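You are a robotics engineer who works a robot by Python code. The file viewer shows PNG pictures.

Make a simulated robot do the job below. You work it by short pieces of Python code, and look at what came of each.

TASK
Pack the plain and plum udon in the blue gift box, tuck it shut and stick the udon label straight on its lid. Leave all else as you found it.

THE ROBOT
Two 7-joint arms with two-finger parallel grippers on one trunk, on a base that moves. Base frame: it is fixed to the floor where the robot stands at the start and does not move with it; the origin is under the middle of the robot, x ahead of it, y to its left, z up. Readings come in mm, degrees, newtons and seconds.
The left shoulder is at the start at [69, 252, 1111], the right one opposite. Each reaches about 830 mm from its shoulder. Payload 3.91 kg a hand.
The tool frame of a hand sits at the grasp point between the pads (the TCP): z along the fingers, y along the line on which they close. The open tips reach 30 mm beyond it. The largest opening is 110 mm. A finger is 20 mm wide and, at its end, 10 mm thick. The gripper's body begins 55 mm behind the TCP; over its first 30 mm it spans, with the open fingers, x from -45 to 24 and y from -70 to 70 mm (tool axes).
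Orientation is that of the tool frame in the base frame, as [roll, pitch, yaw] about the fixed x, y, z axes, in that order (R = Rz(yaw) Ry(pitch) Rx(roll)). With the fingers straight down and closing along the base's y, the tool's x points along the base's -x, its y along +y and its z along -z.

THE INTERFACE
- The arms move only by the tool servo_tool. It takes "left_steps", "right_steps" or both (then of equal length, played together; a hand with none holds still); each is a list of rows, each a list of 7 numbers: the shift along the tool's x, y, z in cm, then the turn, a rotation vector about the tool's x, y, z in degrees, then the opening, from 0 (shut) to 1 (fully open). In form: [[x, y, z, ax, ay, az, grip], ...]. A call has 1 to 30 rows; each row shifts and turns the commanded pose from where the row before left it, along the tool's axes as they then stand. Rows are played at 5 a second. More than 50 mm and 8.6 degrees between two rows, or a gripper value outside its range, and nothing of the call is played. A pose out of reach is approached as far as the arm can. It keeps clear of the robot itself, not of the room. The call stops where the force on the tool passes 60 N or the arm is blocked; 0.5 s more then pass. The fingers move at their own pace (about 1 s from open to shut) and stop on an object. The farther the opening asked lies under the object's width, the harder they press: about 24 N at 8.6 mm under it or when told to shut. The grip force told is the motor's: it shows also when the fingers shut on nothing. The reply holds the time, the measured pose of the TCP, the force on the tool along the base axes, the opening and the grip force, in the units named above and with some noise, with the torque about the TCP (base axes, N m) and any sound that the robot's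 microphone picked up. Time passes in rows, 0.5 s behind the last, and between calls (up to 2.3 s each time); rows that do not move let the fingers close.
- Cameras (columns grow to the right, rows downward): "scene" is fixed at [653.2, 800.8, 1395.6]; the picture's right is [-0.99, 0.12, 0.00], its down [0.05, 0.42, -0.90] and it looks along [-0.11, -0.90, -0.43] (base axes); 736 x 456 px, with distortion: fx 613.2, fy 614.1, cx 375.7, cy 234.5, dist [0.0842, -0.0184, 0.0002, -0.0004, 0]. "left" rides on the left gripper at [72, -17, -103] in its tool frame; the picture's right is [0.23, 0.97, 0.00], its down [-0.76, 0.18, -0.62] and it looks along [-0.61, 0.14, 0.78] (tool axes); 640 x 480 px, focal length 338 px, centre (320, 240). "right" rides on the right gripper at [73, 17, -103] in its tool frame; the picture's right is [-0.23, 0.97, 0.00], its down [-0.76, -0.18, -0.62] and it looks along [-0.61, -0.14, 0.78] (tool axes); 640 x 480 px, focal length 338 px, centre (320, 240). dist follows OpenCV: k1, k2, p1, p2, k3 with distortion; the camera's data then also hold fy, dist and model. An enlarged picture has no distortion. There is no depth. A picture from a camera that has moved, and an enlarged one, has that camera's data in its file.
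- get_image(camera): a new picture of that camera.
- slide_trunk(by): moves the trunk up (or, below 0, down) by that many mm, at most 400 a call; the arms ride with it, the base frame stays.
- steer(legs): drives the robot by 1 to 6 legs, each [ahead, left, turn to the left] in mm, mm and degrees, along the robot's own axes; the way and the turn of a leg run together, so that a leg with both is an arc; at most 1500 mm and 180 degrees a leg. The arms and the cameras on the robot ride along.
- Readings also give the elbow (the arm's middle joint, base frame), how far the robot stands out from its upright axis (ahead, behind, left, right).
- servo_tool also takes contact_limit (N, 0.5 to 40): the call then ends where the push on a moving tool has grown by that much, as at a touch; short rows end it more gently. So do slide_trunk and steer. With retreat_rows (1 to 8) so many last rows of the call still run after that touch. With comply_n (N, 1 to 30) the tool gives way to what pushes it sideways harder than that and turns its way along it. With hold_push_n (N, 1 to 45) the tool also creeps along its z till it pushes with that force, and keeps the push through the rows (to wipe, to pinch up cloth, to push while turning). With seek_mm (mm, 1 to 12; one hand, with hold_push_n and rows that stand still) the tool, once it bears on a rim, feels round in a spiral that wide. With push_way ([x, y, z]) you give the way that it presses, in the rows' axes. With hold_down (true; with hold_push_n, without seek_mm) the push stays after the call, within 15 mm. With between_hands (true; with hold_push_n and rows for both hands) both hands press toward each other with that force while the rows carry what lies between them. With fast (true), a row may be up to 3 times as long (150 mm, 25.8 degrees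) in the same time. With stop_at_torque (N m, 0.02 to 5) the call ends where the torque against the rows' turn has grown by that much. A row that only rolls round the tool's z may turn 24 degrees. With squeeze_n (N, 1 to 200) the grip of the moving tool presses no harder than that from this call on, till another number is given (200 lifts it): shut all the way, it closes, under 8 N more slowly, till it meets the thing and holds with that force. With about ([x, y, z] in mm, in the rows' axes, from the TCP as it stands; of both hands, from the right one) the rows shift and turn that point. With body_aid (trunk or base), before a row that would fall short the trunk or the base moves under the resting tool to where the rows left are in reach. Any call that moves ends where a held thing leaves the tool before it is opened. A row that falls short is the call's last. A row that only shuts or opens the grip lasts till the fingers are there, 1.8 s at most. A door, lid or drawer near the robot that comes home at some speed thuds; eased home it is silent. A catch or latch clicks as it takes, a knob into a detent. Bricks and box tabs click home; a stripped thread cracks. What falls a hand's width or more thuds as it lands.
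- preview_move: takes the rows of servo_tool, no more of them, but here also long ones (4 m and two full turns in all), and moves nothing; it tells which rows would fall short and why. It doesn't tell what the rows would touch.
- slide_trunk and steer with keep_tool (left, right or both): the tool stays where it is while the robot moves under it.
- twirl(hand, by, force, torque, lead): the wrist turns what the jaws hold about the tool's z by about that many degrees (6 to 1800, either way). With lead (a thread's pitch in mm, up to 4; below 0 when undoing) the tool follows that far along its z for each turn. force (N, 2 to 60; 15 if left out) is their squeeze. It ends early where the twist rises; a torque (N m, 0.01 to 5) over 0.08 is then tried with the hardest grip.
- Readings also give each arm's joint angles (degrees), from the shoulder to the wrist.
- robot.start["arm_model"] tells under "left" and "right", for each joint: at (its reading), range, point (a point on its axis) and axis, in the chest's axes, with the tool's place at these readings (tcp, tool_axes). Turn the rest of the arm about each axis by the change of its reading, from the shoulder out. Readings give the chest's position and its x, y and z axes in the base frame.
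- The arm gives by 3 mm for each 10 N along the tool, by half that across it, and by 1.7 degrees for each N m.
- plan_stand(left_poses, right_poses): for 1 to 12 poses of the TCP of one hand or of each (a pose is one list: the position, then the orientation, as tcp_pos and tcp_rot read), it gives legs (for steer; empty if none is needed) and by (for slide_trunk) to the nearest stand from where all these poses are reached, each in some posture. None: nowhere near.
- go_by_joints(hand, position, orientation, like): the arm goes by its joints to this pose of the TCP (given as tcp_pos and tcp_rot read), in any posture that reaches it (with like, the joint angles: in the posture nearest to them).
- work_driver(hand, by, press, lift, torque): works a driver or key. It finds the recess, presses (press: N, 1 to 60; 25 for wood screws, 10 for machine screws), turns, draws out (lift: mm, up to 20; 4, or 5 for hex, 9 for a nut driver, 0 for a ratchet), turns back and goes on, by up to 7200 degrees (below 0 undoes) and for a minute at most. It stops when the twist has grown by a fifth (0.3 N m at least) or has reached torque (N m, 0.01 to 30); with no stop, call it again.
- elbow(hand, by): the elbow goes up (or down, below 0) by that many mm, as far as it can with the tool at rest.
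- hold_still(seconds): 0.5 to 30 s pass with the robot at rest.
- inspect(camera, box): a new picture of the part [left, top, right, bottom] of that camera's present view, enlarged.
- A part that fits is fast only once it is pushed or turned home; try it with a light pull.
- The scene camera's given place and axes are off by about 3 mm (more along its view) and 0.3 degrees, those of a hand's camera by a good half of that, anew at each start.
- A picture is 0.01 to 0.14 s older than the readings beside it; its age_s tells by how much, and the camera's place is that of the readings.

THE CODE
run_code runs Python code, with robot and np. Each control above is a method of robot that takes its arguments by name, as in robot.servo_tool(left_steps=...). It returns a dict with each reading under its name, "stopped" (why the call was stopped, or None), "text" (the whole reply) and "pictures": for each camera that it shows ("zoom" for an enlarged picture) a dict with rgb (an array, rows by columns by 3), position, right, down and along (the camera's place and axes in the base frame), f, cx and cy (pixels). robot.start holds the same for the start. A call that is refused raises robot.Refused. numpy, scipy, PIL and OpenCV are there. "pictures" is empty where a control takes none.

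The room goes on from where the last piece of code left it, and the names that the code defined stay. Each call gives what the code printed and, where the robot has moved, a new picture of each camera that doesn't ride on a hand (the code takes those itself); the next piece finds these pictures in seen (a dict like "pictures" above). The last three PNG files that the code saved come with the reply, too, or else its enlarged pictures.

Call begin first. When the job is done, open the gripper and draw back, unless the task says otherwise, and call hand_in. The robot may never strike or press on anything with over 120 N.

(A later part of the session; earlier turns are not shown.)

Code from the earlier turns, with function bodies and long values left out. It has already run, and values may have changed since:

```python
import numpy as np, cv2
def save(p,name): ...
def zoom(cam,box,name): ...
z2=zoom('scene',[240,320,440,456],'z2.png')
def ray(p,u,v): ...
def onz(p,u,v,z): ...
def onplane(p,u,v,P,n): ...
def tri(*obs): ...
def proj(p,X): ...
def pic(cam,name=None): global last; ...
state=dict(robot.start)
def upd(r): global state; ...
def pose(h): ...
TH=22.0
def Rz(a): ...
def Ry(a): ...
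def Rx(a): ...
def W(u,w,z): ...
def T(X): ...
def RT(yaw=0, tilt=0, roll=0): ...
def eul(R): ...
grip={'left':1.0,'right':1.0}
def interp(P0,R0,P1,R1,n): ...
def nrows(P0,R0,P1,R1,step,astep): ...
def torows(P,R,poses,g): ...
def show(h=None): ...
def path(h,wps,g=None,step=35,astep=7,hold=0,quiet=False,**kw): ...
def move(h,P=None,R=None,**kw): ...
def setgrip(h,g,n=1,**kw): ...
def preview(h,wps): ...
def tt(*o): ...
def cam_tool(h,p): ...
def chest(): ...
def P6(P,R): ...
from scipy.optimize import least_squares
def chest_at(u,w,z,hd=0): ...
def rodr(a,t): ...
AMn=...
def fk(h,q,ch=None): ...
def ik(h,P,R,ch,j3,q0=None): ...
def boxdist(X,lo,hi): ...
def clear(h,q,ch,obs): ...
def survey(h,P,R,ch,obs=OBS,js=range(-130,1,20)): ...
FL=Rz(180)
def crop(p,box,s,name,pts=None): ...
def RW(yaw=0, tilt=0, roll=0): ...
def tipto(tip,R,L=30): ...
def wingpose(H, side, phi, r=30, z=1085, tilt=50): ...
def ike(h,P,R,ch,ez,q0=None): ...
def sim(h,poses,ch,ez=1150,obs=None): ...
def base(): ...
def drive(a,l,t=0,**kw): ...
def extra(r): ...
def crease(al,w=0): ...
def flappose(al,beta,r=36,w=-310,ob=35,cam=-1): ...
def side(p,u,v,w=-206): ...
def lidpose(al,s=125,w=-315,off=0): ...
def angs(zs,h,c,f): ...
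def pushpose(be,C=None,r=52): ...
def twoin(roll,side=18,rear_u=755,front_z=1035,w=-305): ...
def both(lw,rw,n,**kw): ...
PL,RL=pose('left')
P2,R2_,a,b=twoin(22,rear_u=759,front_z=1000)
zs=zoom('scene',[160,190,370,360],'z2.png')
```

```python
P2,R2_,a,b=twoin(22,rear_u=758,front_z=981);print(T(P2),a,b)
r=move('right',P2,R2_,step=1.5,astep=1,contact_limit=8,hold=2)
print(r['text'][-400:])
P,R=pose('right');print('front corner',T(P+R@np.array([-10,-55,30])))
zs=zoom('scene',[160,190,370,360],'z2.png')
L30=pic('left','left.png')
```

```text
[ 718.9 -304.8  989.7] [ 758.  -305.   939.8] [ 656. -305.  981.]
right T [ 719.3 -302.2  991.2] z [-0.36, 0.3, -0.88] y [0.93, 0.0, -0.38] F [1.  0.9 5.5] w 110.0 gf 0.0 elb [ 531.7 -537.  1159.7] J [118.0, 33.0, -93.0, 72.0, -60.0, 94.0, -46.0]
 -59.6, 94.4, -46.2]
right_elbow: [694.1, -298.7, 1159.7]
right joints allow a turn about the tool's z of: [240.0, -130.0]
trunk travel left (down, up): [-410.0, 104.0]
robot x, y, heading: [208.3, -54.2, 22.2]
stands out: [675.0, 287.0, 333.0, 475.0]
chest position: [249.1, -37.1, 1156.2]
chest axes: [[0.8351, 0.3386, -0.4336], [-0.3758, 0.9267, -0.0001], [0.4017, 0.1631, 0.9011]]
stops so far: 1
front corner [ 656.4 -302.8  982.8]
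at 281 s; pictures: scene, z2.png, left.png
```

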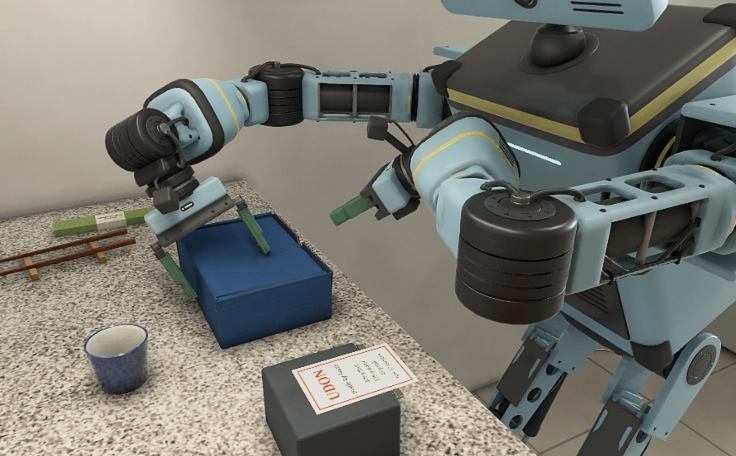

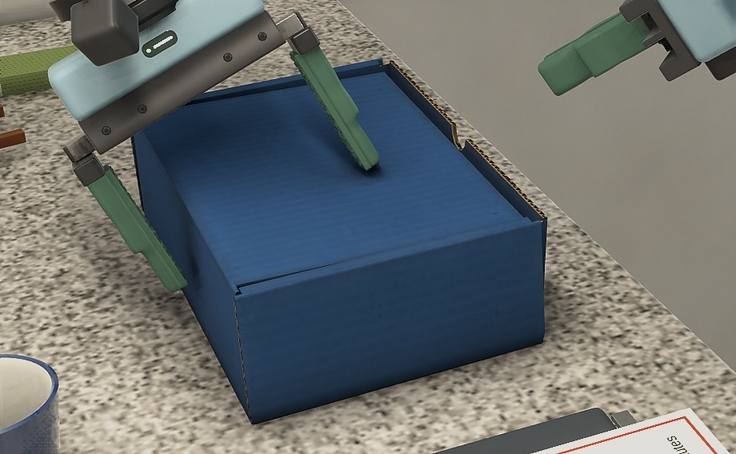

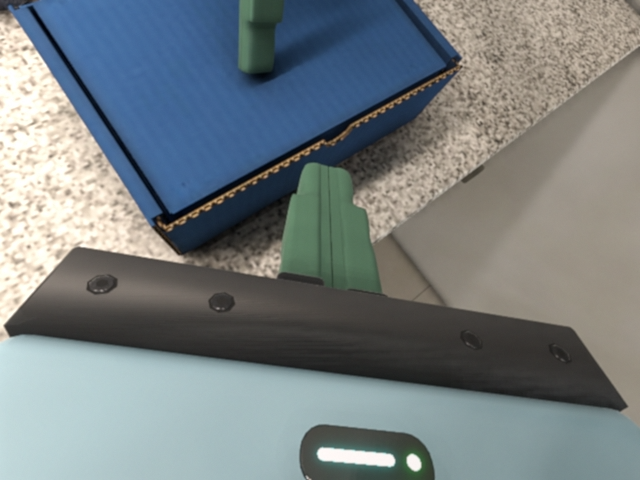

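```python
P,R=pose('right')
r=move('right',P+W(0,0,12),R,step=2,hold=3)
zs1=zoom('scene',[160,190,370,360],'z1.png')
path('right',[(P+W(5,0,80),R),(W(650,-440,1120),RW(90,35)@FL)],step=15)
r=upd(robot.hold_still(seconds=3));extra(r)
zs=zoom('scene',[160,190,370,360],'z2.png')
L31=pic('left','left.png')
```

```text
right T [ 719.9 -303.3 1001.2] z [-0.35, 0.31, -0.88] y [0.93, 0.0, -0.37] F [-0.3 -0.2  0. ] w 110.0 gf 0.0 elb [ 531.1 -536.8 1163. ] J [119.0, 33.0, -92.0, 73.0, -60.0, 95.0, -46.0]
right T [ 648.2 -438.7 1119.1] z [-0.0, 0.57, -0.82] y [1.0, 0.0, 0.0] F [-0.4 -0.   0.8] w 110.0 gf 0.1 elb [ 387.4 -677.6 1174.6] J [125.0, 68.0, -79.0, 98.0, -55.0, 89.0, -53.0]
at 289 s; pictures: scene, z1.png, z2.png, left.png
```

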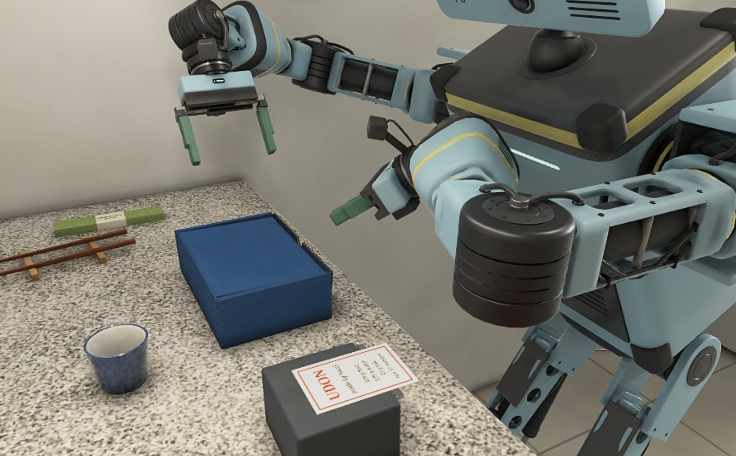

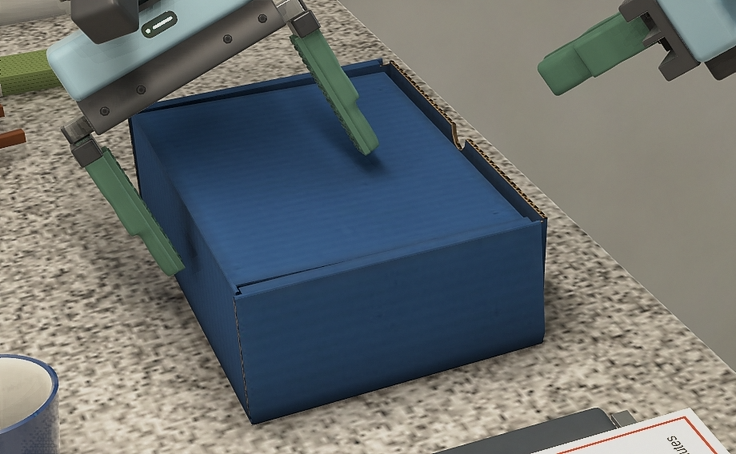

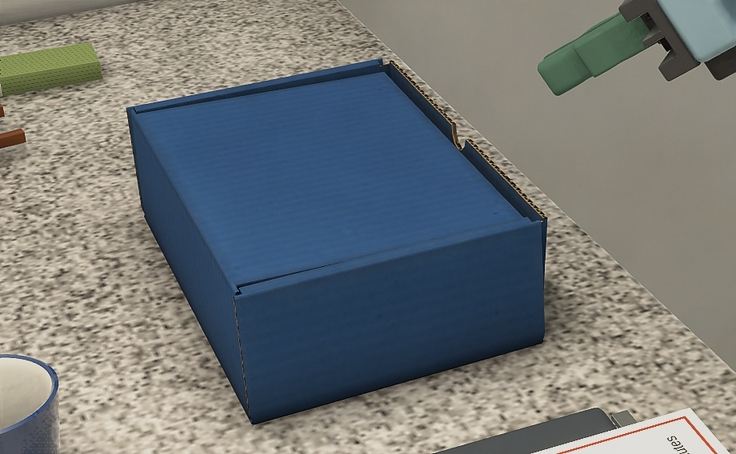

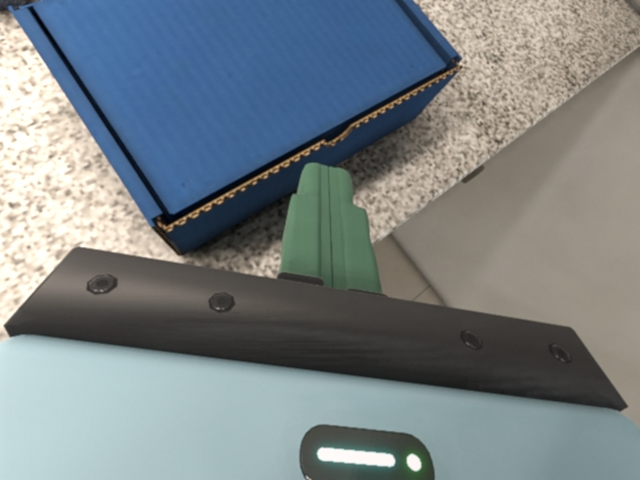

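```python
path('left',[(W(560,-100,1130),RW(-50,35)@FL),(W(600,150,1200),RW(-45,15)@FL)],g=1)
move('right',W(625,-325,1190),RW(0,30)@FL)
R39=pic('right','right.png')
move('right',W(660,-300,1170),RW(90,28)@FL);base()
R40=pic('right','z1.png')
```

```text
left T [ 602.1  149.9 1205.1] z [0.17, -0.18, -0.97] y [-0.71, -0.7, -0.0] F [-0.2 -0.   0.2] w 110.1 gf 0.1 elb [ 420.5  391.2 1217.5] J [134.0, 58.0, -66.0, 110.0, -69.0, 108.0, 14.0]
right T [ 627.  -326.  1189.8] z [0.5, 0.01, -0.87] y [0.0, -1.0, -0.01] F [ 0.2 -0.3  0.1] w 110.0 gf 0.1 elb [ 441.7 -611.4 1272.8] J [148.0, 49.0, -86.0, 122.0, -86.0, 94.0, 73.0]
right T [ 656.6 -300.6 1171.2] z [0.0, 0.47, -0.88] y [1.0, -0.0, 0.0] F [-0.1  0.2  0.4] w 110.0 gf 0.1 elb [ 475.5 -606.  1211.1] J [129.0, 47.0, -75.0, 99.0, -61.0, 89.0, -31.0]
base T [ 172.8 -128.3] hd 0.2 trunk [-405.0, 110.0] out [553.0, 286.0, 597.0, 551.0] rightmost w -679 chest [ 216.4 -128.  1158.3]
at 299 s; pictures: scene, right.png, z1.png
```

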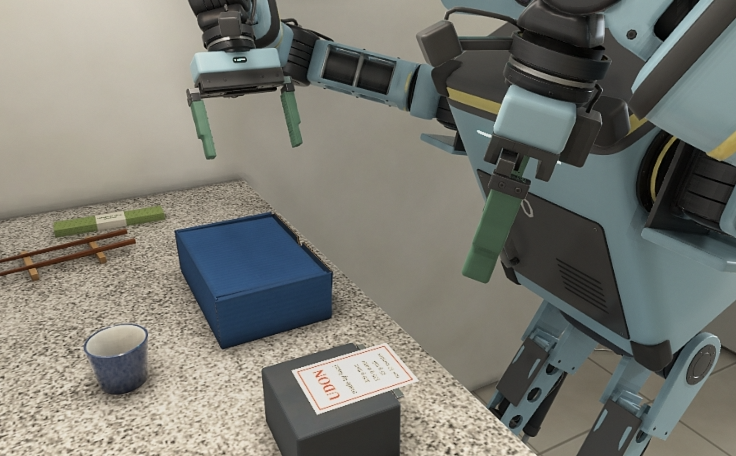

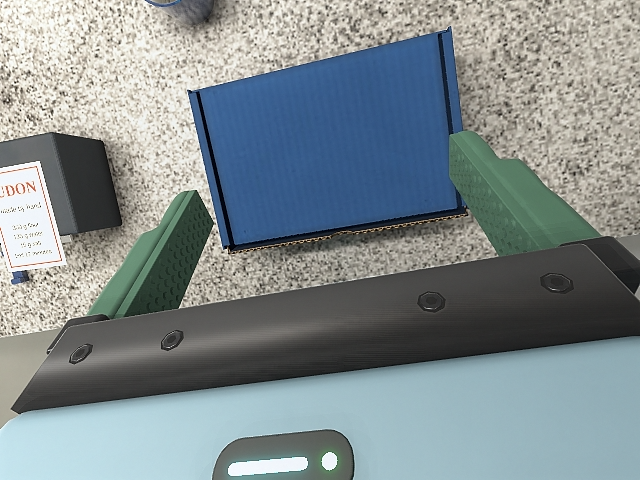

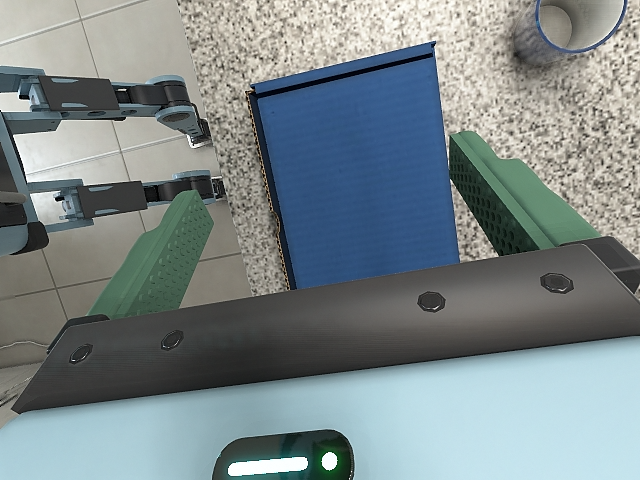

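```python
LID=[T(onz(R39,u,v,z)) for u,v,z in[(199,91,984),(437,33,984),(458,207,979),(231,245,979)]];print(LID)
print('R40',[T(onz(R40,u,v,z)) for u,v,z in[(435,56,984),(459,262,984),(257,99,979),(297,287,979)]])
print('yaw',np.degrees(np.arctan2(*( (LID[0]-LID[1])[[0,1]]))),np.degrees(np.arctan2(*((LID[3]-LID[2])[[0,1]]))))
move('right',W(640,-330,1170),RW(0,25)@FL)
drive(-90,260)
move('right',W(640,15,1110),RW(0,28)@FL)
R41=pic('right','right.png')
```

```text
[array([ 754.7, -207.6,  984. ]), array([ 751.6, -434.2,  984. ]), array([ 596.1, -432.6,  979. ]), array([ 599.7, -200.7,  979. ])]
R40 [array([ 755.1, -206.6,  984. ]), array([ 751.2, -384.4,  984. ]), array([ 599.3, -203.9,  979. ]), array([ 596.5, -383.7,  979. ])]
yaw 0.7910470867851573 0.8982936186512406
right T [ 639.8 -329.7 1171.2] z [0.42, -0.0, -0.91] y [-0.0, -1.0, 0.0] F [-0.6 -0.6  0.4] w 110.0 gf 0.0 elb [ 453.  -606.4 1265.5] J [144.0, 48.0, -87.0, 118.0, -86.0, 94.0, 70.0]
base T [ 82.1 131.2] hd 0.2 trunk [-412.0, 102.0] out [509.0, 286.0, 598.0, 545.0] rightmost w -414 chest [ 125.6  131.7 1158.8]
left T [ 511.   411.  1204.3] z [0.18, -0.17, -0.97] y [-0.71, -0.7, -0.01] F [ 0.1 -0.1 -0.5] w 110.1 gf 0.1 elb [ 326.6  652.9 1218.1] J [133.0, 59.0, -67.0, 111.0, -69.0, 107.0, 14.0]
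right T [ 549.5  -68.3 1170. ] z [0.42, -0.0, -0.91] y [0.0, -1.0, 0.0] F [-0.1  0.8 -0.6] w 110.0 gf 0.1 elb [ 360.1 -349.1 1267.5] J [144.0, 48.0, -87.0, 118.0, -86.0, 94.0, 70.0]
right T [ 639.8   14.2 1109.4] z [0.47, -0.0, -0.88] y [-0.0, -1.0, 0.0] F [-0.3  0.7  0.1] w 110.0 gf 0.0 elb [ 427.2 -263.6 1241.2] J [136.0, 31.0, -91.0, 102.0, -98.0, 86.0, 72.0]
at 307 s; pictures: scene, right.png
```

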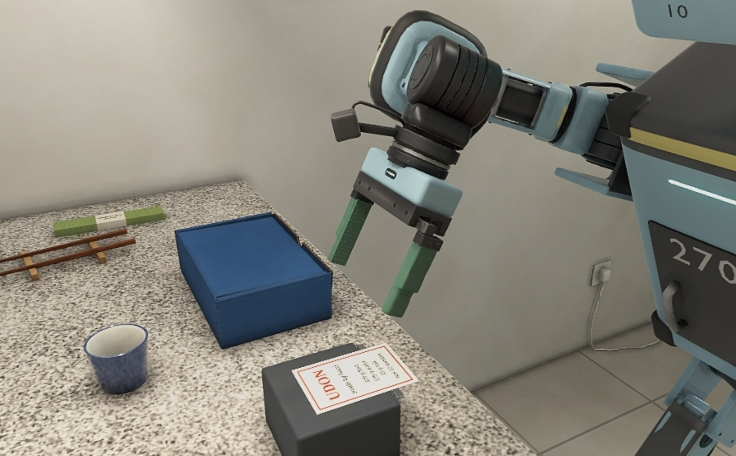

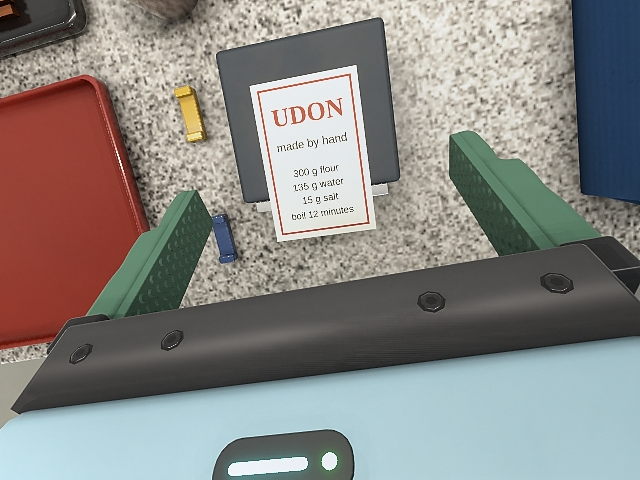

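```python
LB=[tt((R41,*a),(z2,*b)) for a,b in[((249,86),(290,317)),((357,65),(204,169)),((376,229),(525,78)),((277,241),(634,205))]];print(LB)
LBc=[T(onz(R41,u,v,986)) for u,v in[(249,86),(357,65),(376,229),(277,241)]];print(LBc)
print('plate',[T(onz(R41,u,v,985)) for u,v in[(257,213),(388,194)]])
d=LBc[0]+LBc[1]-LBc[2]-LBc[3];LY=np.degrees(np.arctan2(d[1],d[0]));print('yaw',LY,np.linalg.norm(d)/2)
def RH(yaw=0,pitch=0): # level tool, y up, pitch>0 points down
    return Rz(TH+yaw)@Ry(pitch)@np.array([[0,0,1.],[1,0,0],[0,1,0]])
print(np.round(Rz(TH).T@RH(),2).tolist())
def ikf(h,P,R,ch,ez,q0):
    m=AMn[h]
    def res(q):
        p,r,pts=fk(h,q,ch);return np.r_[p-P,100*(r-R).ravel(),0.05*(pts[3][2]-ez),0.01*(q[2]+70)]
    o=least_squares(res,np.clip(np.array(q0,float),m['rg'][:,0]+1,m['rg'][:,1]-1),bounds=(m['rg'][:,0],m['rg'][:,1]),max_nfev=80)
    return o.x,np.linalg.norm(o.fun[:12])
for P in[W(560,30,1080),W(602,33,986)]:
  for q0 in([110,40,-70,110,-20,-60,0],[110,40,-70,110,-20,-60,120],[110,40,-70,110,-150,60,120]):
    q,e=ikf('right',P,RH(LY),chest(),1100,q0);pts=fk('right',q)[2];print(np.round(q).tolist(),round(e,1),T(pts[3]))
```

```text
[(array([729.1,  61.6, 983.8]), array([1.6, 1.6])), (array([724.8, -15. , 983.5]), array([2., 2.])), (array([610.5,  -8.7, 982. ]), array([1.8, 1.8])), (array([615.4,  67.3, 983. ]), array([1.7, 1.7]))]
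[array([729.8,  60.4, 986. ]), array([725.8, -15.9, 986. ]), array([612.9,  -9.4, 986. ]), array([617.4,  65.8, 986. ])]
plate [array([641.2,  76.4, 985. ]), array([636.3, -22.1, 985. ])]
yaw -3.0265482037183955 112.84810460318177
[[0.0, 0.0, 1.0], [1.0, 0.0, 0.0], [0.0, 1.0, 0.0]]
[99.0, 30.0, -87.0, 139.0, -18.0, -111.0, 172.0] 0.3 [ 436.1 -259.8 1048.2]
[99.0, 30.0, -87.0, 139.0, -18.0, -111.0, 172.0] 0.3 [ 436.1 -259.8 1048.2]
[144.0, 16.0, -127.0, 139.0, -164.0, 112.0, 42.0] 1.6 [ 445.4 -188.8 1271.8]
[80.0, 31.0, -83.0, 126.0, -33.0, -94.0, 172.0] 0.9 [ 390.5 -263.8  961.7]
[80.0, 31.0, -83.0, 126.0, -33.0, -94.0, 172.0] 0.9 [ 390.5 -263.8  961.7]
[140.0, 1.0, -146.0, 125.0, -164.0, 106.0, 62.0] 0.9 [ 461.4 -106.3 1250.5]
at 307 s; pictures: none, as the robot has not moved
```

```python
def scan(h,P,R,ch,q0s,ezs=(1050,1150,1230)):
    for q0 in q0s:
        for ez in ezs:
            q,e=ikf(h,P,R,ch,ez,q0);pts=fk(h,q,ch)[2]
            if e<3: print('   ',np.round(q).tolist(),round(e,1),T(pts[3]).round())
for name,P,yaw,pitch,b in[('pick',W(602,28,984),LY,0,(60,190,1150,-20)),('pick',W(602,28,984),LY,0,(30,130,1150,-20)),('place',W(605,-318,1005),-1,12,(60,-130,1150,-20))]:
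    for fl in(0,180):
        print(name,b,'flip',fl)
        scan('right',P,RH(yaw,pitch)@Rz(fl),chest_at(*b),[[100,40,-80,110,-20,-70,-150],[100,40,-80,110,-20,-70,150]] if fl==0 else [[100,40,-80,110,-20,-70,0]])
```

```text
pick (60, 190, 1150, -20) flip 0
    [100.0, 17.0, -102.0, 107.0, -22.0, -76.0, -169.0] 0.0 [ 298. -241. 1050.]
    [119.0, 10.0, -123.0, 107.0, -11.0, -83.0, -148.0] 0.0 [ 330. -209. 1150.]
    [134.0, -4.0, -141.0, 107.0, 1.0, -84.0, -126.0] 0.0 [ 343. -136. 1229.]
    [81.0, 18.0, -81.0, 107.0, -29.0, -68.0, 172.0] 0.6 [ 259. -229.  962.]
    [81.0, 18.0, -81.0, 107.0, -28.0, -68.0, 172.0] 1.3 [ 260. -230.  964.]
    [81.0, 18.0, -81.0, 108.0, -28.0, -68.0, 172.0] 1.8 [ 260. -230.  965.]
pick (60, 190, 1150, -20) flip 180
    [100.0, 17.0, -102.0, 107.0, -22.0, -76.0, 11.0] 0.0 [ 298. -241. 1050.]
    [119.0, 10.0, -123.0, 107.0, -11.0, -83.0, 32.0] 0.0 [ 330. -209. 1150.]
    [134.0, -4.0, -141.0, 107.0, 1.0, -84.0, 54.0] 0.0 [ 343. -136. 1229.]
pick (30, 130, 1150, -20) flip 0
    [100.0, 6.0, -101.0, 96.0, -19.0, -77.0, -169.0] 0.0 [ 298. -241. 1050.]
    [119.0, -2.0, -122.0, 96.0, -5.0, -81.0, -147.0] 0.0 [ 323. -207. 1150.]
    [135.0, -16.0, -141.0, 96.0, 11.0, -80.0, -123.0] 0.0 [ 321. -126. 1229.]
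    [82.0, 6.0, -81.0, 96.0, -30.0, -68.0, 172.0] 0.6 [ 261. -230.  962.]
    [82.0, 6.0, -82.0, 96.0, -29.0, -69.0, 172.0] 1.3 [ 262. -231.  964.]
    [82.0, 6.0, -82.0, 96.0, -29.0, -69.0, 172.0] 1.8 [ 262. -231.  965.]
pick (30, 130, 1150, -20) flip 180
    [100.0, 6.0, -101.0, 96.0, -19.0, -77.0, 11.0] 0.0 [ 298. -241. 1050.]
    [119.0, -2.0, -122.0, 96.0, -5.0, -81.0, 33.0] 0.0 [ 323. -207. 1150.]
    [135.0, -16.0, -141.0, 96.0, 11.0, -80.0, 57.0] 0.0 [ 321. -126. 1229.]
place (60, -130, 1150, -20) flip 0
    [110.0, 22.0, -102.0, 112.0, -1.0, -70.0, -172.0] 0.4 [ 293. -589. 1109.]
    [118.0, 20.0, -111.0, 112.0, 2.0, -70.0, -163.0] 0.0 [ 301. -580. 1150.]
    [134.0, 12.0, -128.0, 112.0, 6.0, -69.0, -144.0] 0.0 [ 313. -538. 1229.]
    [95.0, 23.0, -86.0, 112.0, -4.0, -70.0, 172.0] 0.1 [ 274. -587. 1037.]
    [96.0, 23.0, -86.0, 112.0, -4.0, -70.0, 172.0] 0.8 [ 275. -588. 1039.]
    [96.0, 23.0, -86.0, 112.0, -3.0, -70.0, 172.0] 1.3 [ 275. -588. 1041.]
place (60, -130, 1150, -20) flip 180
    [98.0, 23.0, -89.0, 112.0, -3.0, -70.0, -5.0] 0.0 [ 278. -589. 1050.]
    [118.0, 20.0, -111.0, 112.0, 2.0, -70.0, 17.0] 0.0 [ 301. -580. 1150.]
    [134.0, 12.0, -128.0, 112.0, 6.0, -69.0, 36.0] 0.0 [ 313. -538. 1229.]
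at 307 s; pictures: none, as the robot has not moved
```

```python
move('right',W(620,0,1200),None,g=0.3)
drive(-22,55,-20)
Rh=RH(LY)@FL
Pg=W(560,-30,1190)
q,e=ikf('right',Pg,Rh,chest(),1180,[110,20,-100,110,-15,-70,20]);print(np.round(q),e)
r=upd(robot.go_by_joints(hand='right',position=Pg.tolist(),orientation=eul(Rh),like=[float(x) for x in q]));extra(r);show();base()
```

```text
right T [ 620.1    0.7 1198.5] z [0.47, 0.0, -0.88] y [-0.0, -1.0, -0.0] F [-0.2 -0.5  0.5] w 33.4 gf 0.1 elb [ 408.9 -273.7 1279.9] J [144.0, 32.0, -86.0, 99.0, -90.0, 93.0, 67.0]
base T [ 72.9 189.9] hd -19.9 trunk [-404.0, 110.0] out [572.0, 289.0, 595.0, 471.0] rightmost w -281 chest [ 113.9  173.9 1149.9]
left T [ 567.5  303.8 1205.4] z [0.11, -0.23, -0.97] y [-0.91, -0.42, -0.01] F [-0.9 -0.2  1.1] w 110.1 gf 0.2 elb [ 478.2  595.4 1214. ] J [135.0, 58.0, -67.0, 110.0, -68.0, 108.0, 14.0]
right T [ 529.  -118.2 1198.5] z [0.44, -0.16, -0.88] y [-0.34, -0.94, -0.0] F [ 0.2 -1.1  0.3] w 33.4 gf 0.0 elb [ 239.3 -303.2 1279.1] J [144.0, 32.0, -86.0, 99.0, -90.0, 93.0, 67.0]
[124.  32. -88. 129.   9. -80.  -1.] 0.004522613283746836
left T [ 567.1  305.6 1205.4] z [0.11, -0.23, -0.97] y [-0.91, -0.42, -0.01] F [-0.2  0.6  0.3] w 110.1 gf 0.0 elb [ 481.   592.7 1215.5] J [137.0, 58.0, -68.0, 109.0, -68.0, 108.0, 14.0]
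right T [ 560.7  -30.5 1189.7] z [1.0, -0.05, 0.0] y [0.0, 0.0, -1.0] F [-0.1  0.1 -0.5] w 33.4 gf 0.1 elb [ 262.8 -307.7 1219.2] J [134.0, 32.0, -97.0, 129.0, 11.0, -78.0, 8.0]
base T [ 72.8 190.2] hd -19.9 trunk [-404.0, 110.0] out [566.0, 292.0, 595.0, 467.0] rightmost w -277 chest [ 114.5  174.7 1144.2]
at 315 s; pictures: scene
```

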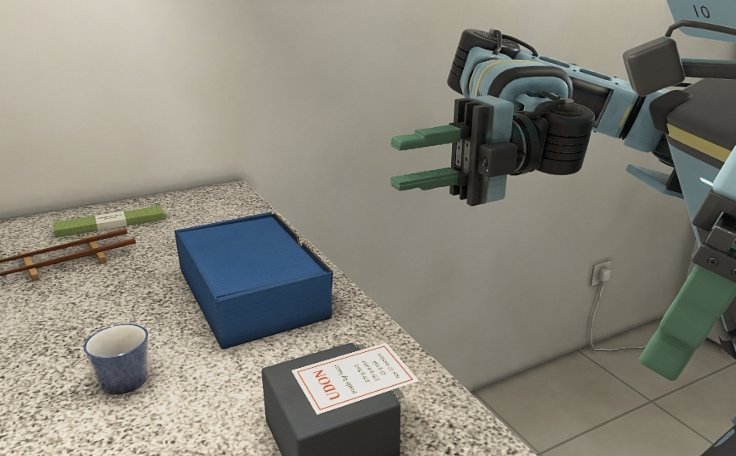

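```python
NE=(LBc[2]+LBc[3])/2;print(NE)
dl=np.array([np.cos(np.radians(LY)),np.sin(np.radians(LY)),0])
def labpose(depth,z): 
    t=NE+dl*depth;return tipto(W(t[0],t[1],z),Rh),Rh
path('right',[labpose(-25,1060),labpose(-20,1000)],step=20)
R42=pic('right','right.png')
zr=zoom('right',[200,40,440,220],'z1.png')
zs=zoom('scene',[330,300,500,420],'z2.png')
```

```text
[615.1  28.2 986. ]
right T [563.9  31.6 999.9] z [1.0, -0.06, 0.0] y [0.0, 0.0, -1.0] F [-0.2 -0.3  0.3] w 33.4 gf 0.1 elb [ 328.2 -238.2 1111.5] J [113.0, 16.0, -114.0, 119.0, -16.0, -90.0, 20.0]
at 318 s; pictures: scene, right.png, z1.png, z2.png
```

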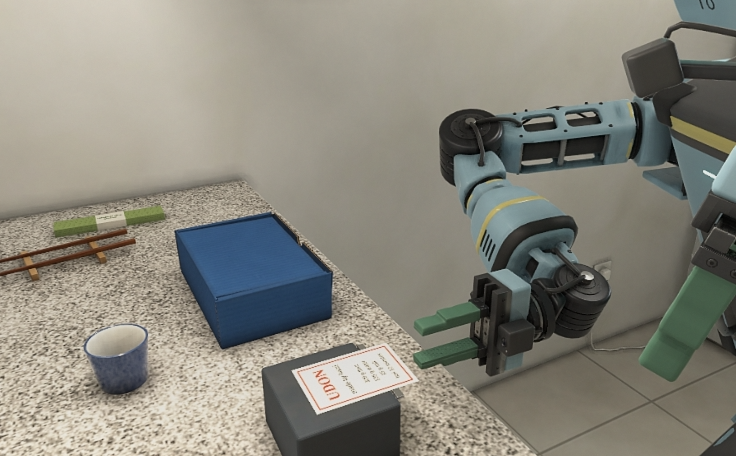

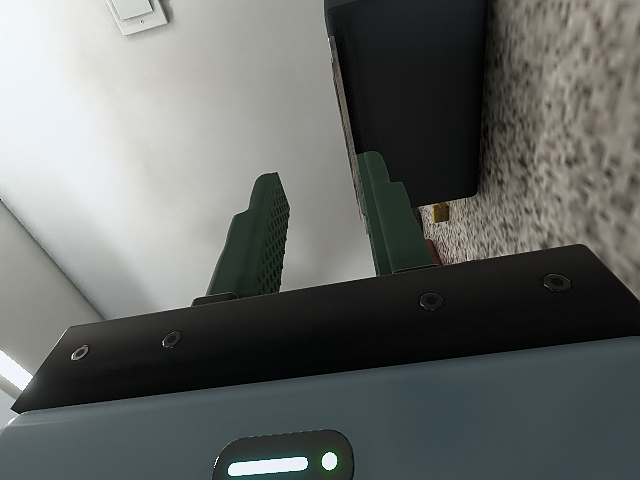

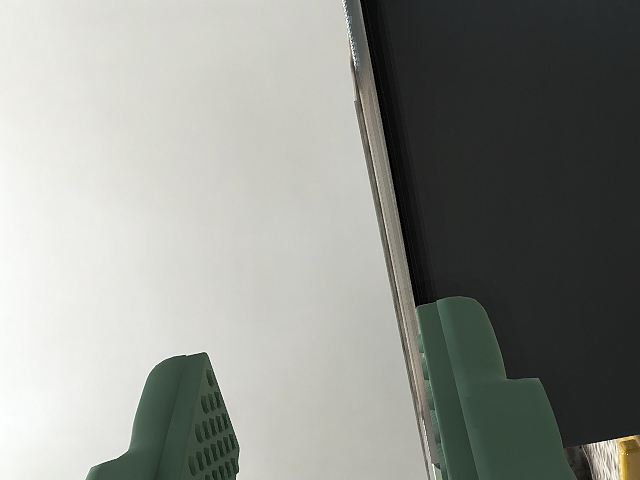

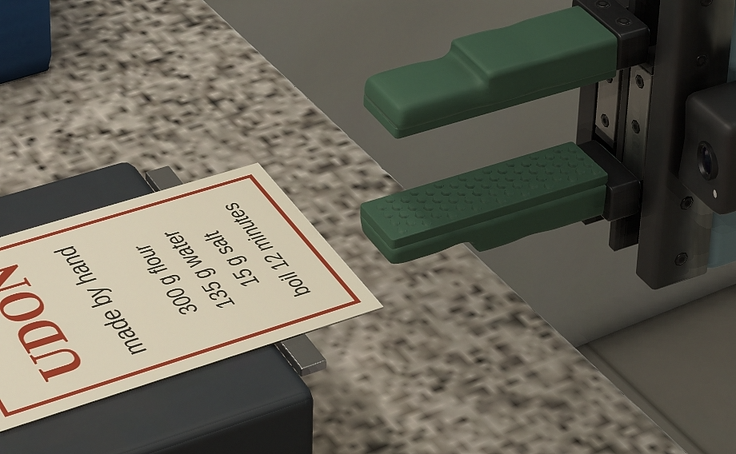

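```python
print(T(zr['position']),tt((zr,354,100),(zs,259,163)),tt((zr,354,100),(R41,376,229)),T(onplane(zr,354,100,W(613,0,0),W(1,0,0))),T(onplane(zr,429,470,W(616.5,0,0),W(1,0,0))),T(onplane(zr,352,60,W(637,0,0),W(1,0,0))))
zl=T(onplane(zr,354,100,W(613,0,0),W(1,0,0)))[2]
move('right',*labpose(-12,zl),step=6,g=0.2)
move('right',*labpose(17,zl),step=4,contact_limit=3)
move('right',*labpose(17,zl),step=4,hold=1)
P,R=pose('right');print('tip',T(P+R[:,2]*30))
zr=zoom('right',[200,40,440,220],'z1.png')
zs=zoom('scene',[330,300,500,420],'z2.png')
```

```text
[456.8 -36.4 982.2] (array([609.3,  -9.2, 984. ]), array([1.9, 1.9])) (array([612.8,  -9.7, 985.5]), array([0.3, 0.3])) [613.   -9.9 985.5] [616.5  62.5 985. ] [637.  -12.3 985. ]
right T [573.2  30.  985. ] z [1.0, -0.05, -0.01] y [-0.01, -0.0, -1.0] F [-0.6  0.6 -0.1] w 22.3 gf 0.0 elb [ 324.3 -239.3 1105.1] J [111.0, 16.0, -114.0, 116.0, -17.0, -87.0, 20.0]
right T [603.7  29.1 986.1] z [1.0, -0.05, 0.0] y [-0.0, -0.01, -1.0] F [ 0.4  0.4 -0.7] w 22.3 gf 0.3 elb [ 330.7 -235.3 1106.2] J [112.0, 15.0, -114.0, 111.0, -16.0, -83.0, 21.0]
right T [602.   29.  986.2] z [1.0, -0.06, 0.01] y [0.01, 0.0, -1.0] F [-0.6  0.2 -0.3] w 22.3 gf 0.0 elb [ 330.6 -234.8 1103.1] J [112.0, 15.0, -114.0, 111.0, -16.0, -84.0, 22.0]
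tip [631.9  27.2 986.4]
at 321 s; pictures: scene, z1.png, z2.png
```

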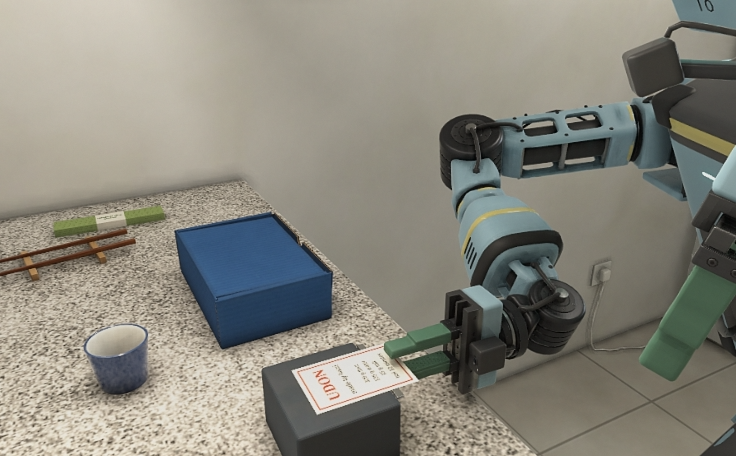

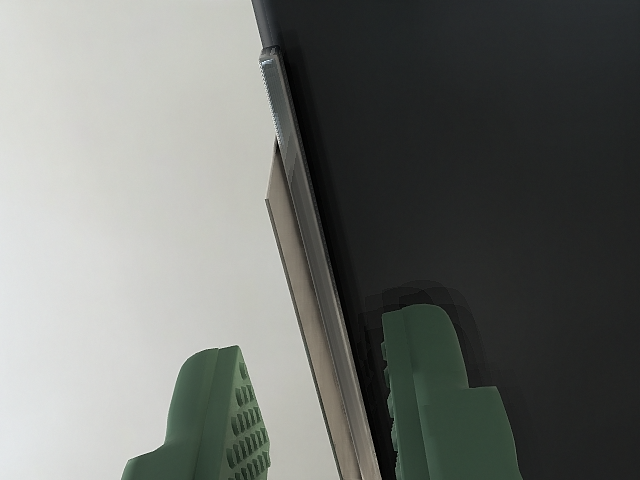

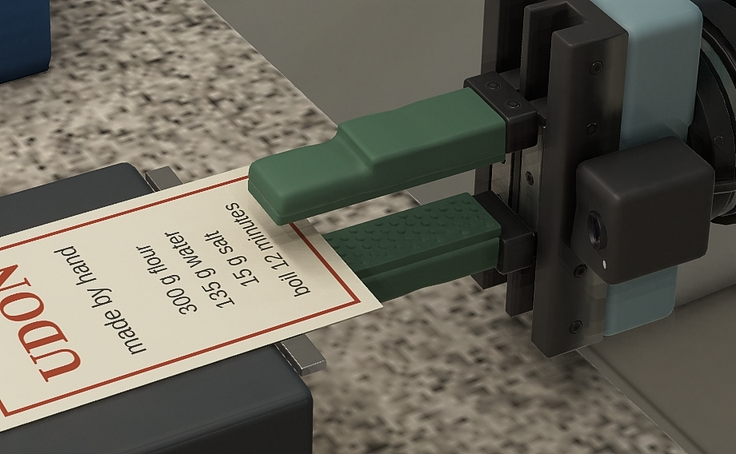

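```python
move('right',*labpose(17,985.2),step=4,g=0.1)
setgrip('right',0,n=3,squeeze_n=15)
P0,R0_=pose('right')
r=move('right',P0+W(0,0,6),R0_,step=1.5,contact_limit=6,hold=2)
print(state['right_ft_torque'])
zr=zoom('right',[200,40,440,220],'z1.png')
zs=zoom('scene',[270,300,470,440],'z2.png')
```

```text
right T [600.8  27.8 984.1] z [1.0, -0.05, -0.01] y [-0.0, 0.01, -1.0] F [0.1 0.6 0.6] w 11.0 gf 0.0 elb [ 332.3 -235.9 1103.9] J [112.0, 15.0, -114.0, 111.0, -16.0, -83.0, 22.0]
right T [599.8  28.6 984.9] z [1.0, -0.05, -0.0] y [-0.0, 0.01, -1.0] F [-0.2  0.1  1.7] w 0.1 gf 8.9 elb [ 332.3 -235.9 1103.9] J [112.0, 15.0, -114.0, 111.0, -16.0, -83.0, 22.0]
right T [600.4  28.6 990.8] z [1.0, -0.05, -0.0] y [-0.0, 0.01, -1.0] F [ 0.1 -0.3  0. ] w 0.1 gf 8.8 elb [ 331.5 -237.2 1108.9] J [112.0, 15.0, -113.0, 111.0, -16.0, -83.0, 21.0]
[0.02, -0.02, 0.02]
at 325 s; pictures: scene, z1.png, z2.png
```

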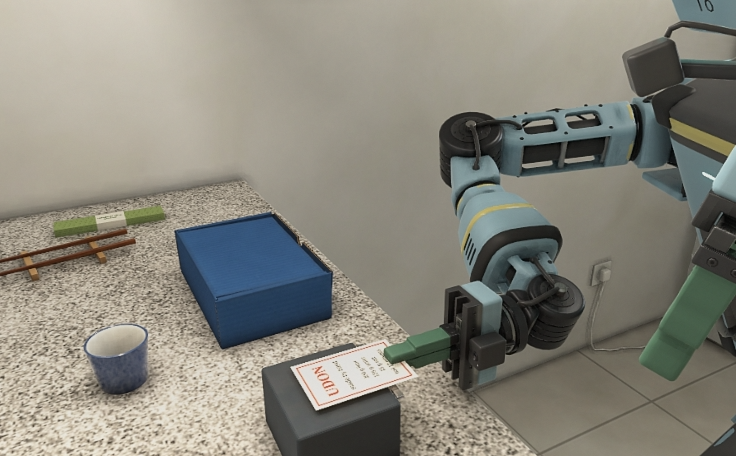

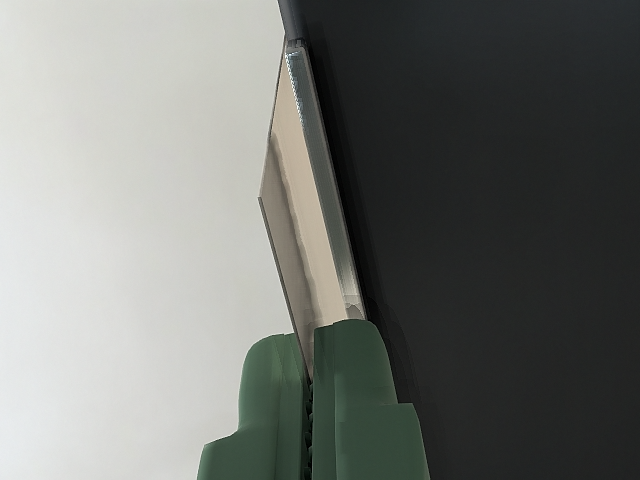

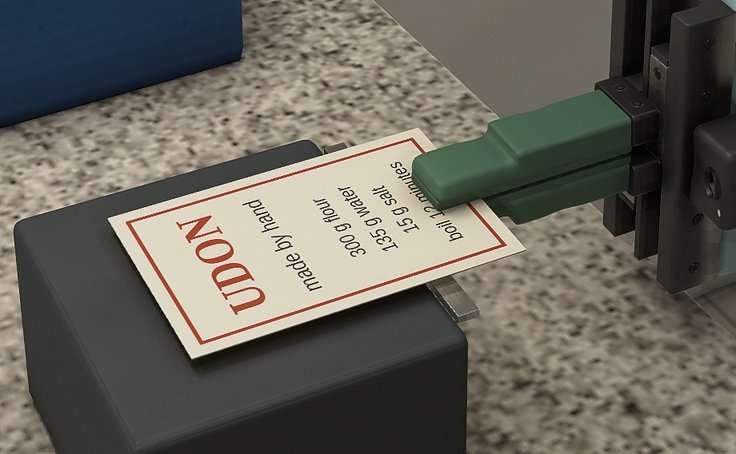

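```python
P0,R0_=pose('right')
r=path('right',[(P0+W(-3,0,20),R0_),(P0+W(-10,0,70),R0_)],step=8,hold=2)
R43=pic('right','right.png')
zs=zoom('scene',[260,260,460,400],'z2.png')
```

```text
right T [ 590.5   29.6 1061.3] z [1.0, -0.05, -0.0] y [-0.0, 0.01, -1.0] F [-0.3 -0.5  0.5] w 0.1 gf 8.7 elb [ 326.  -245.9 1147.3] J [119.0, 18.0, -108.0, 118.0, -7.0, -84.0, 16.0]
at 327 s; pictures: scene, right.png, z2.png
```

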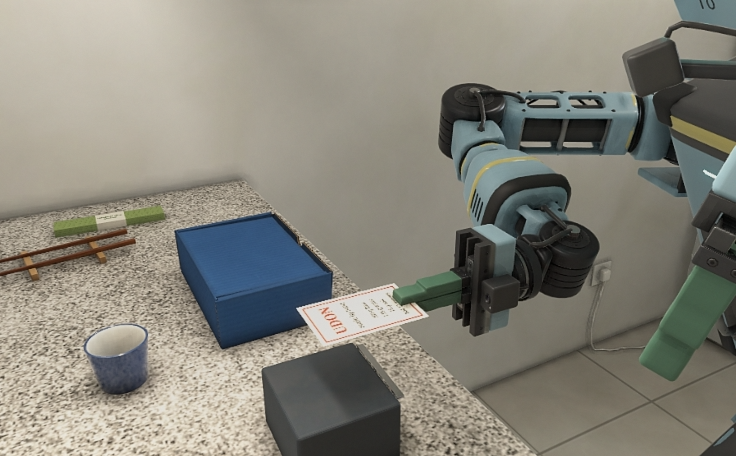

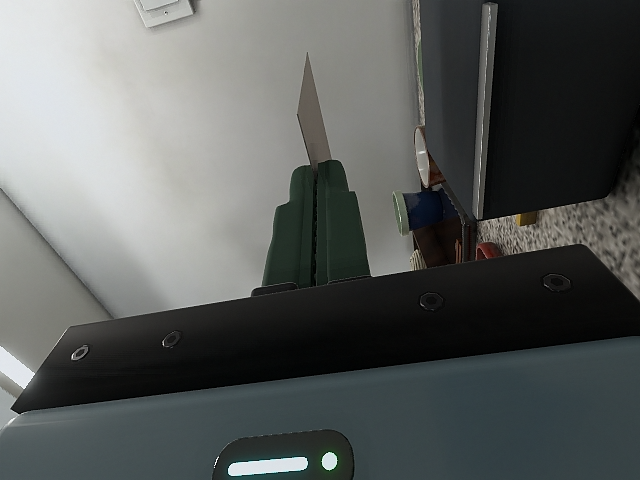

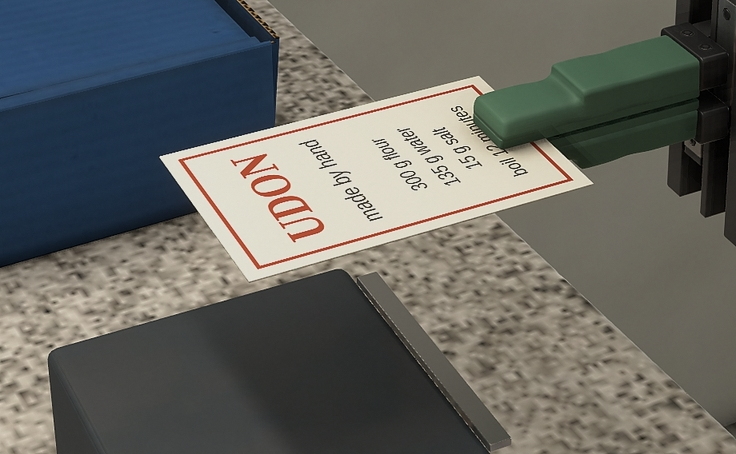

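```python
P,R=pose('right')
LT=[R.T@(onplane(zs,u,v,P,R[:,1])-P) for u,v in[(251,281),(159,156),(479,76),(594,184)]];print('label in tool (scene)',LT)
print([R.T@(onplane(R43,u,v,P,R[:,1])-P) for u,v in[(297,114),(307,52)]])
drive(97,-305)
Rh=RH(-1,8.5)@FL
def placepose(far_u=732,w=-319,zfar=984.8,yaw=-1,pitch=8.5,L=127.5):
    R=RH(yaw,pitch)@FL
    return W(far_u,w,zfar)-R[:,2]*L,R
move('right',*placepose(zfar=1010),step=15)
path('left',[(W(620,-130,1180),RW(-60,25)@FL),(W(672,-300,1140),RW(-90,30)@FL)],step=25);base()
L32=pic('left','left.png')
zs=zoom('scene',[160,190,400,360],'z2.png')
```

```text
label in tool (scene) [array([-42.1,   0. , 126. ]), array([ 33. ,   0. , 126.7]), array([32.6,  0. , 13.7]), array([-42.3,  -0. ,  13.6])]
[array([38. , -0. , 16.9]), array([ 38. ,   0. , 132.4])]
base T [  58.3 -124.7] hd -20.0 trunk [-406.0, 108.0] out [576.0, 288.0, 596.0, 391.0] rightmost w -516 chest [ 101.5 -142.2 1151.6]
left T [ 555.4  -12.5 1205.4] z [0.11, -0.23, -0.97] y [-0.91, -0.42, -0.01] F [-0.1  0.   0.4] w 110.1 gf 0.0 elb [ 464.6  279.6 1216.4] J [136.0, 59.0, -69.0, 110.0, -68.0, 107.0, 14.0]
right T [ 579.8 -287.4 1062.4] z [1.0, -0.05, -0.0] y [-0.0, 0.01, -1.0] F [-0.1  0.6  0. ] w 0.1 gf 9.0 elb [ 315.5 -565.8 1148.9] J [119.0, 18.0, -108.0, 118.0, -7.0, -84.0, 16.0]
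right T [ 604.6 -317.6 1027.3] z [0.99, -0.02, -0.15] y [-0.15, -0.0, -0.99] F [0.1 0.8 0. ] w 0.1 gf 8.8 elb [ 300.  -584.8 1150.9] J [118.0, 22.0, -108.0, 114.0, -1.0, -72.0, 14.0]
left T [ 670.4 -299.2 1138.2] z [-0.0, -0.5, -0.87] y [-1.0, -0.0, 0.0] F [-0.2  0.4  0.6] w 110.1 gf 0.1 elb [ 532.7   47.4 1192.9] J [122.0, 17.0, -71.0, 64.0, -82.0, 84.0, -22.0]
base T [  58.4 -124.9] hd -20.0 trunk [-406.0, 108.0] out [703.0, 287.0, 402.0, 414.0] rightmost w -539 chest [  99.4 -140.  1156.2]
at 335 s; pictures: scene, left.png, z2.png
```

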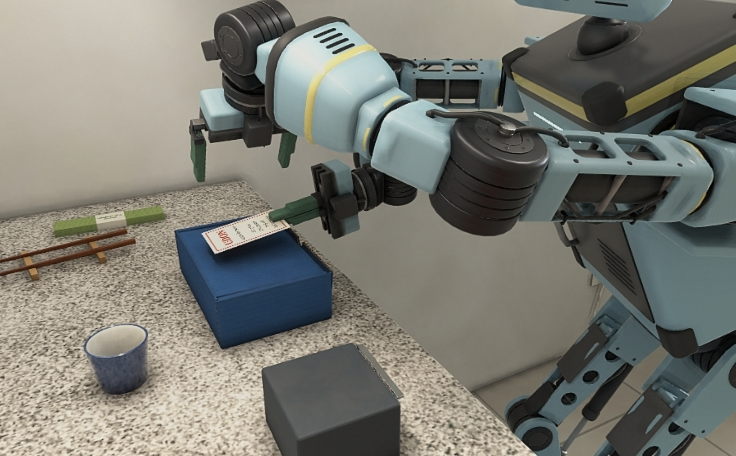

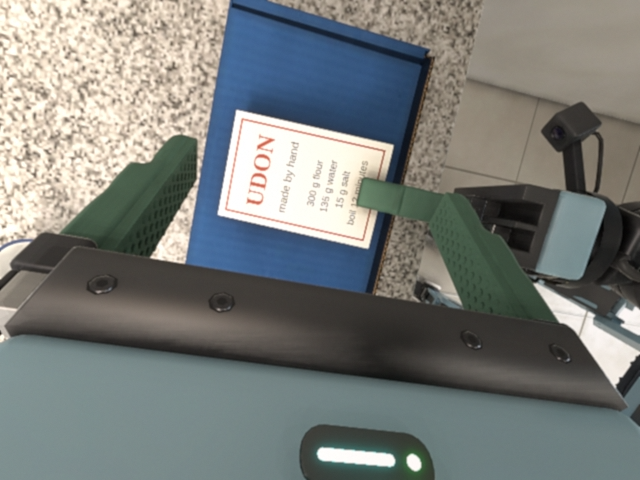

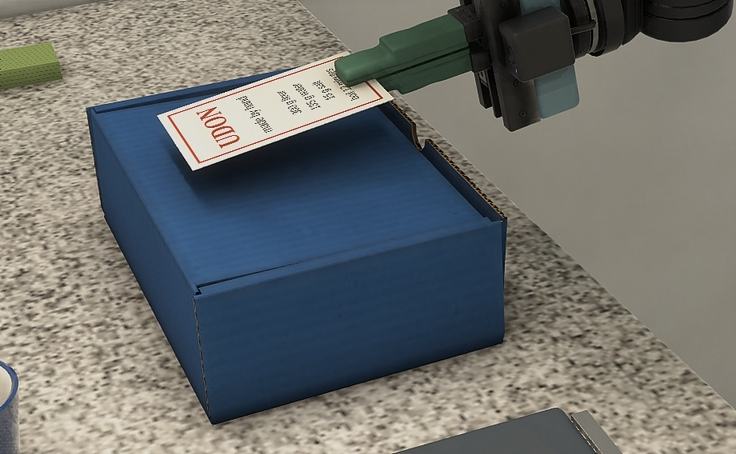

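```python
P,R=pose('right')
c=[T(onplane(L32,u,v,P,R[:,1])) for u,v in[(218,215),(236,110),(394,144),(368,249)]];print(c,np.mean(c,0))
d=c[0]+c[1]-c[2]-c[3];e=c[0]+c[3]-c[1]-c[2];print('label yaw',np.degrees(np.arctan2(d[1],d[0])),-np.degrees(np.arctan2(e[0],e[1])))
b=[T(onz(L32,u,v,z)) for u,v,z in[(231,5,985),(186,262,985),(422,65,980),(366,290,980)]];print(b)
print('lid yaw',-np.degrees(np.arctan2(*(b[1]-b[0])[:2])),np.degrees(np.arctan2(*(b[0]-b[2])[[1,0]])))
print('tri',[tt((L32,*a),(zs,*b_)) for a,b_ in[((218,215),(193,170)),((236,110),(157,116)),((368,249),(394,98))]])
zl=zoom('left',[180,0,460,280],'z1.png')
```

```text
[array([ 730.2, -280.2, 1008.4]), array([ 729.2, -356.5, 1008.7]), array([ 615.8, -355.1, 1025.7]), array([ 617.4, -277.7, 1025.3])] [ 673.2 -317.4 1017. ]
label yaw -0.981265661396449 -0.9605880760774267
[array([ 748.4, -433. ,  985. ]), array([ 753.1, -234.5,  985. ]), array([ 593.4, -429.5,  980. ]), array([ 597.5, -234.5,  980. ])]
lid yaw -1.3734885302224464 -1.3257110666494658
tri [(array([ 729.1, -279.6, 1006.2]), array([1.4, 1.4])), (array([ 728. , -356.4, 1005.8]), array([1.8, 1.8])), (array([ 616. , -277.2, 1023. ]), array([0.7, 0.7]))]
at 335 s; pictures: z1.png
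```

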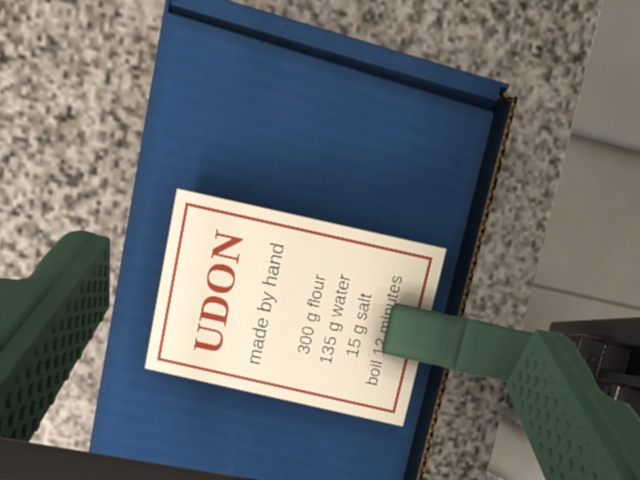

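```python
Rpin=RW(-90,26)@FL
def pinpose(u,w,z,R=None):
    R=Rpin if R is None else R
    return W(u,w,z)-R@np.array([-10,0,30.]),R
move('left',*pinpose(716,-318,1050),g=0,step=20)
move('right',*placepose(far_u=731.5,zfar=992,yaw=-1.3),step=5)
r=move('right',*placepose(far_u=731.5,zfar=985,yaw=-1.3),step=1,contact_limit=2,hold=2)
P,R=pose('right');print('far edge',T(P+R[:,2]*127.5),state['right_ft_torque'])
R44=zoom('right',[240,20,420,240],'z1.png')
zs=zoom('scene',[190,200,350,320],'z2.png')
```

```text
left T [ 716.3 -314.2 1080.9] z [-0.0, -0.44, -0.9] y [-1.0, 0.0, -0.0] F [ 0.6  0.4 -0.5] w 84.8 gf 0.1 elb [ 519.9   -2.  1177.5] J [120.0, 9.0, -74.0, 44.0, -84.0, 83.0, -34.0]
right T [ 605.6 -316.6 1011.5] z [0.99, -0.02, -0.14] y [-0.14, 0.01, -0.99] F [ 0.2 -0.7  0. ] w 0.1 gf 9.6 elb [ 300.9 -582.2 1132.8] J [115.0, 21.0, -109.0, 112.0, -5.0, -72.0, 16.0]
right T [ 605.  -313.7 1003.8] z [0.99, -0.02, -0.15] y [-0.15, 0.0, -0.99] F [ 0.3 -0.   0.2] w 0.1 gf 9.4 elb [ 303.6 -579.3 1131.8] J [115.0, 21.0, -109.0, 112.0, -5.0, -72.0, 16.0]
far edge [ 731.  -316.1  984.5] [0.04, -0.05, 0.02]
at 340 s; pictures: scene, z1.png, z2.png
```

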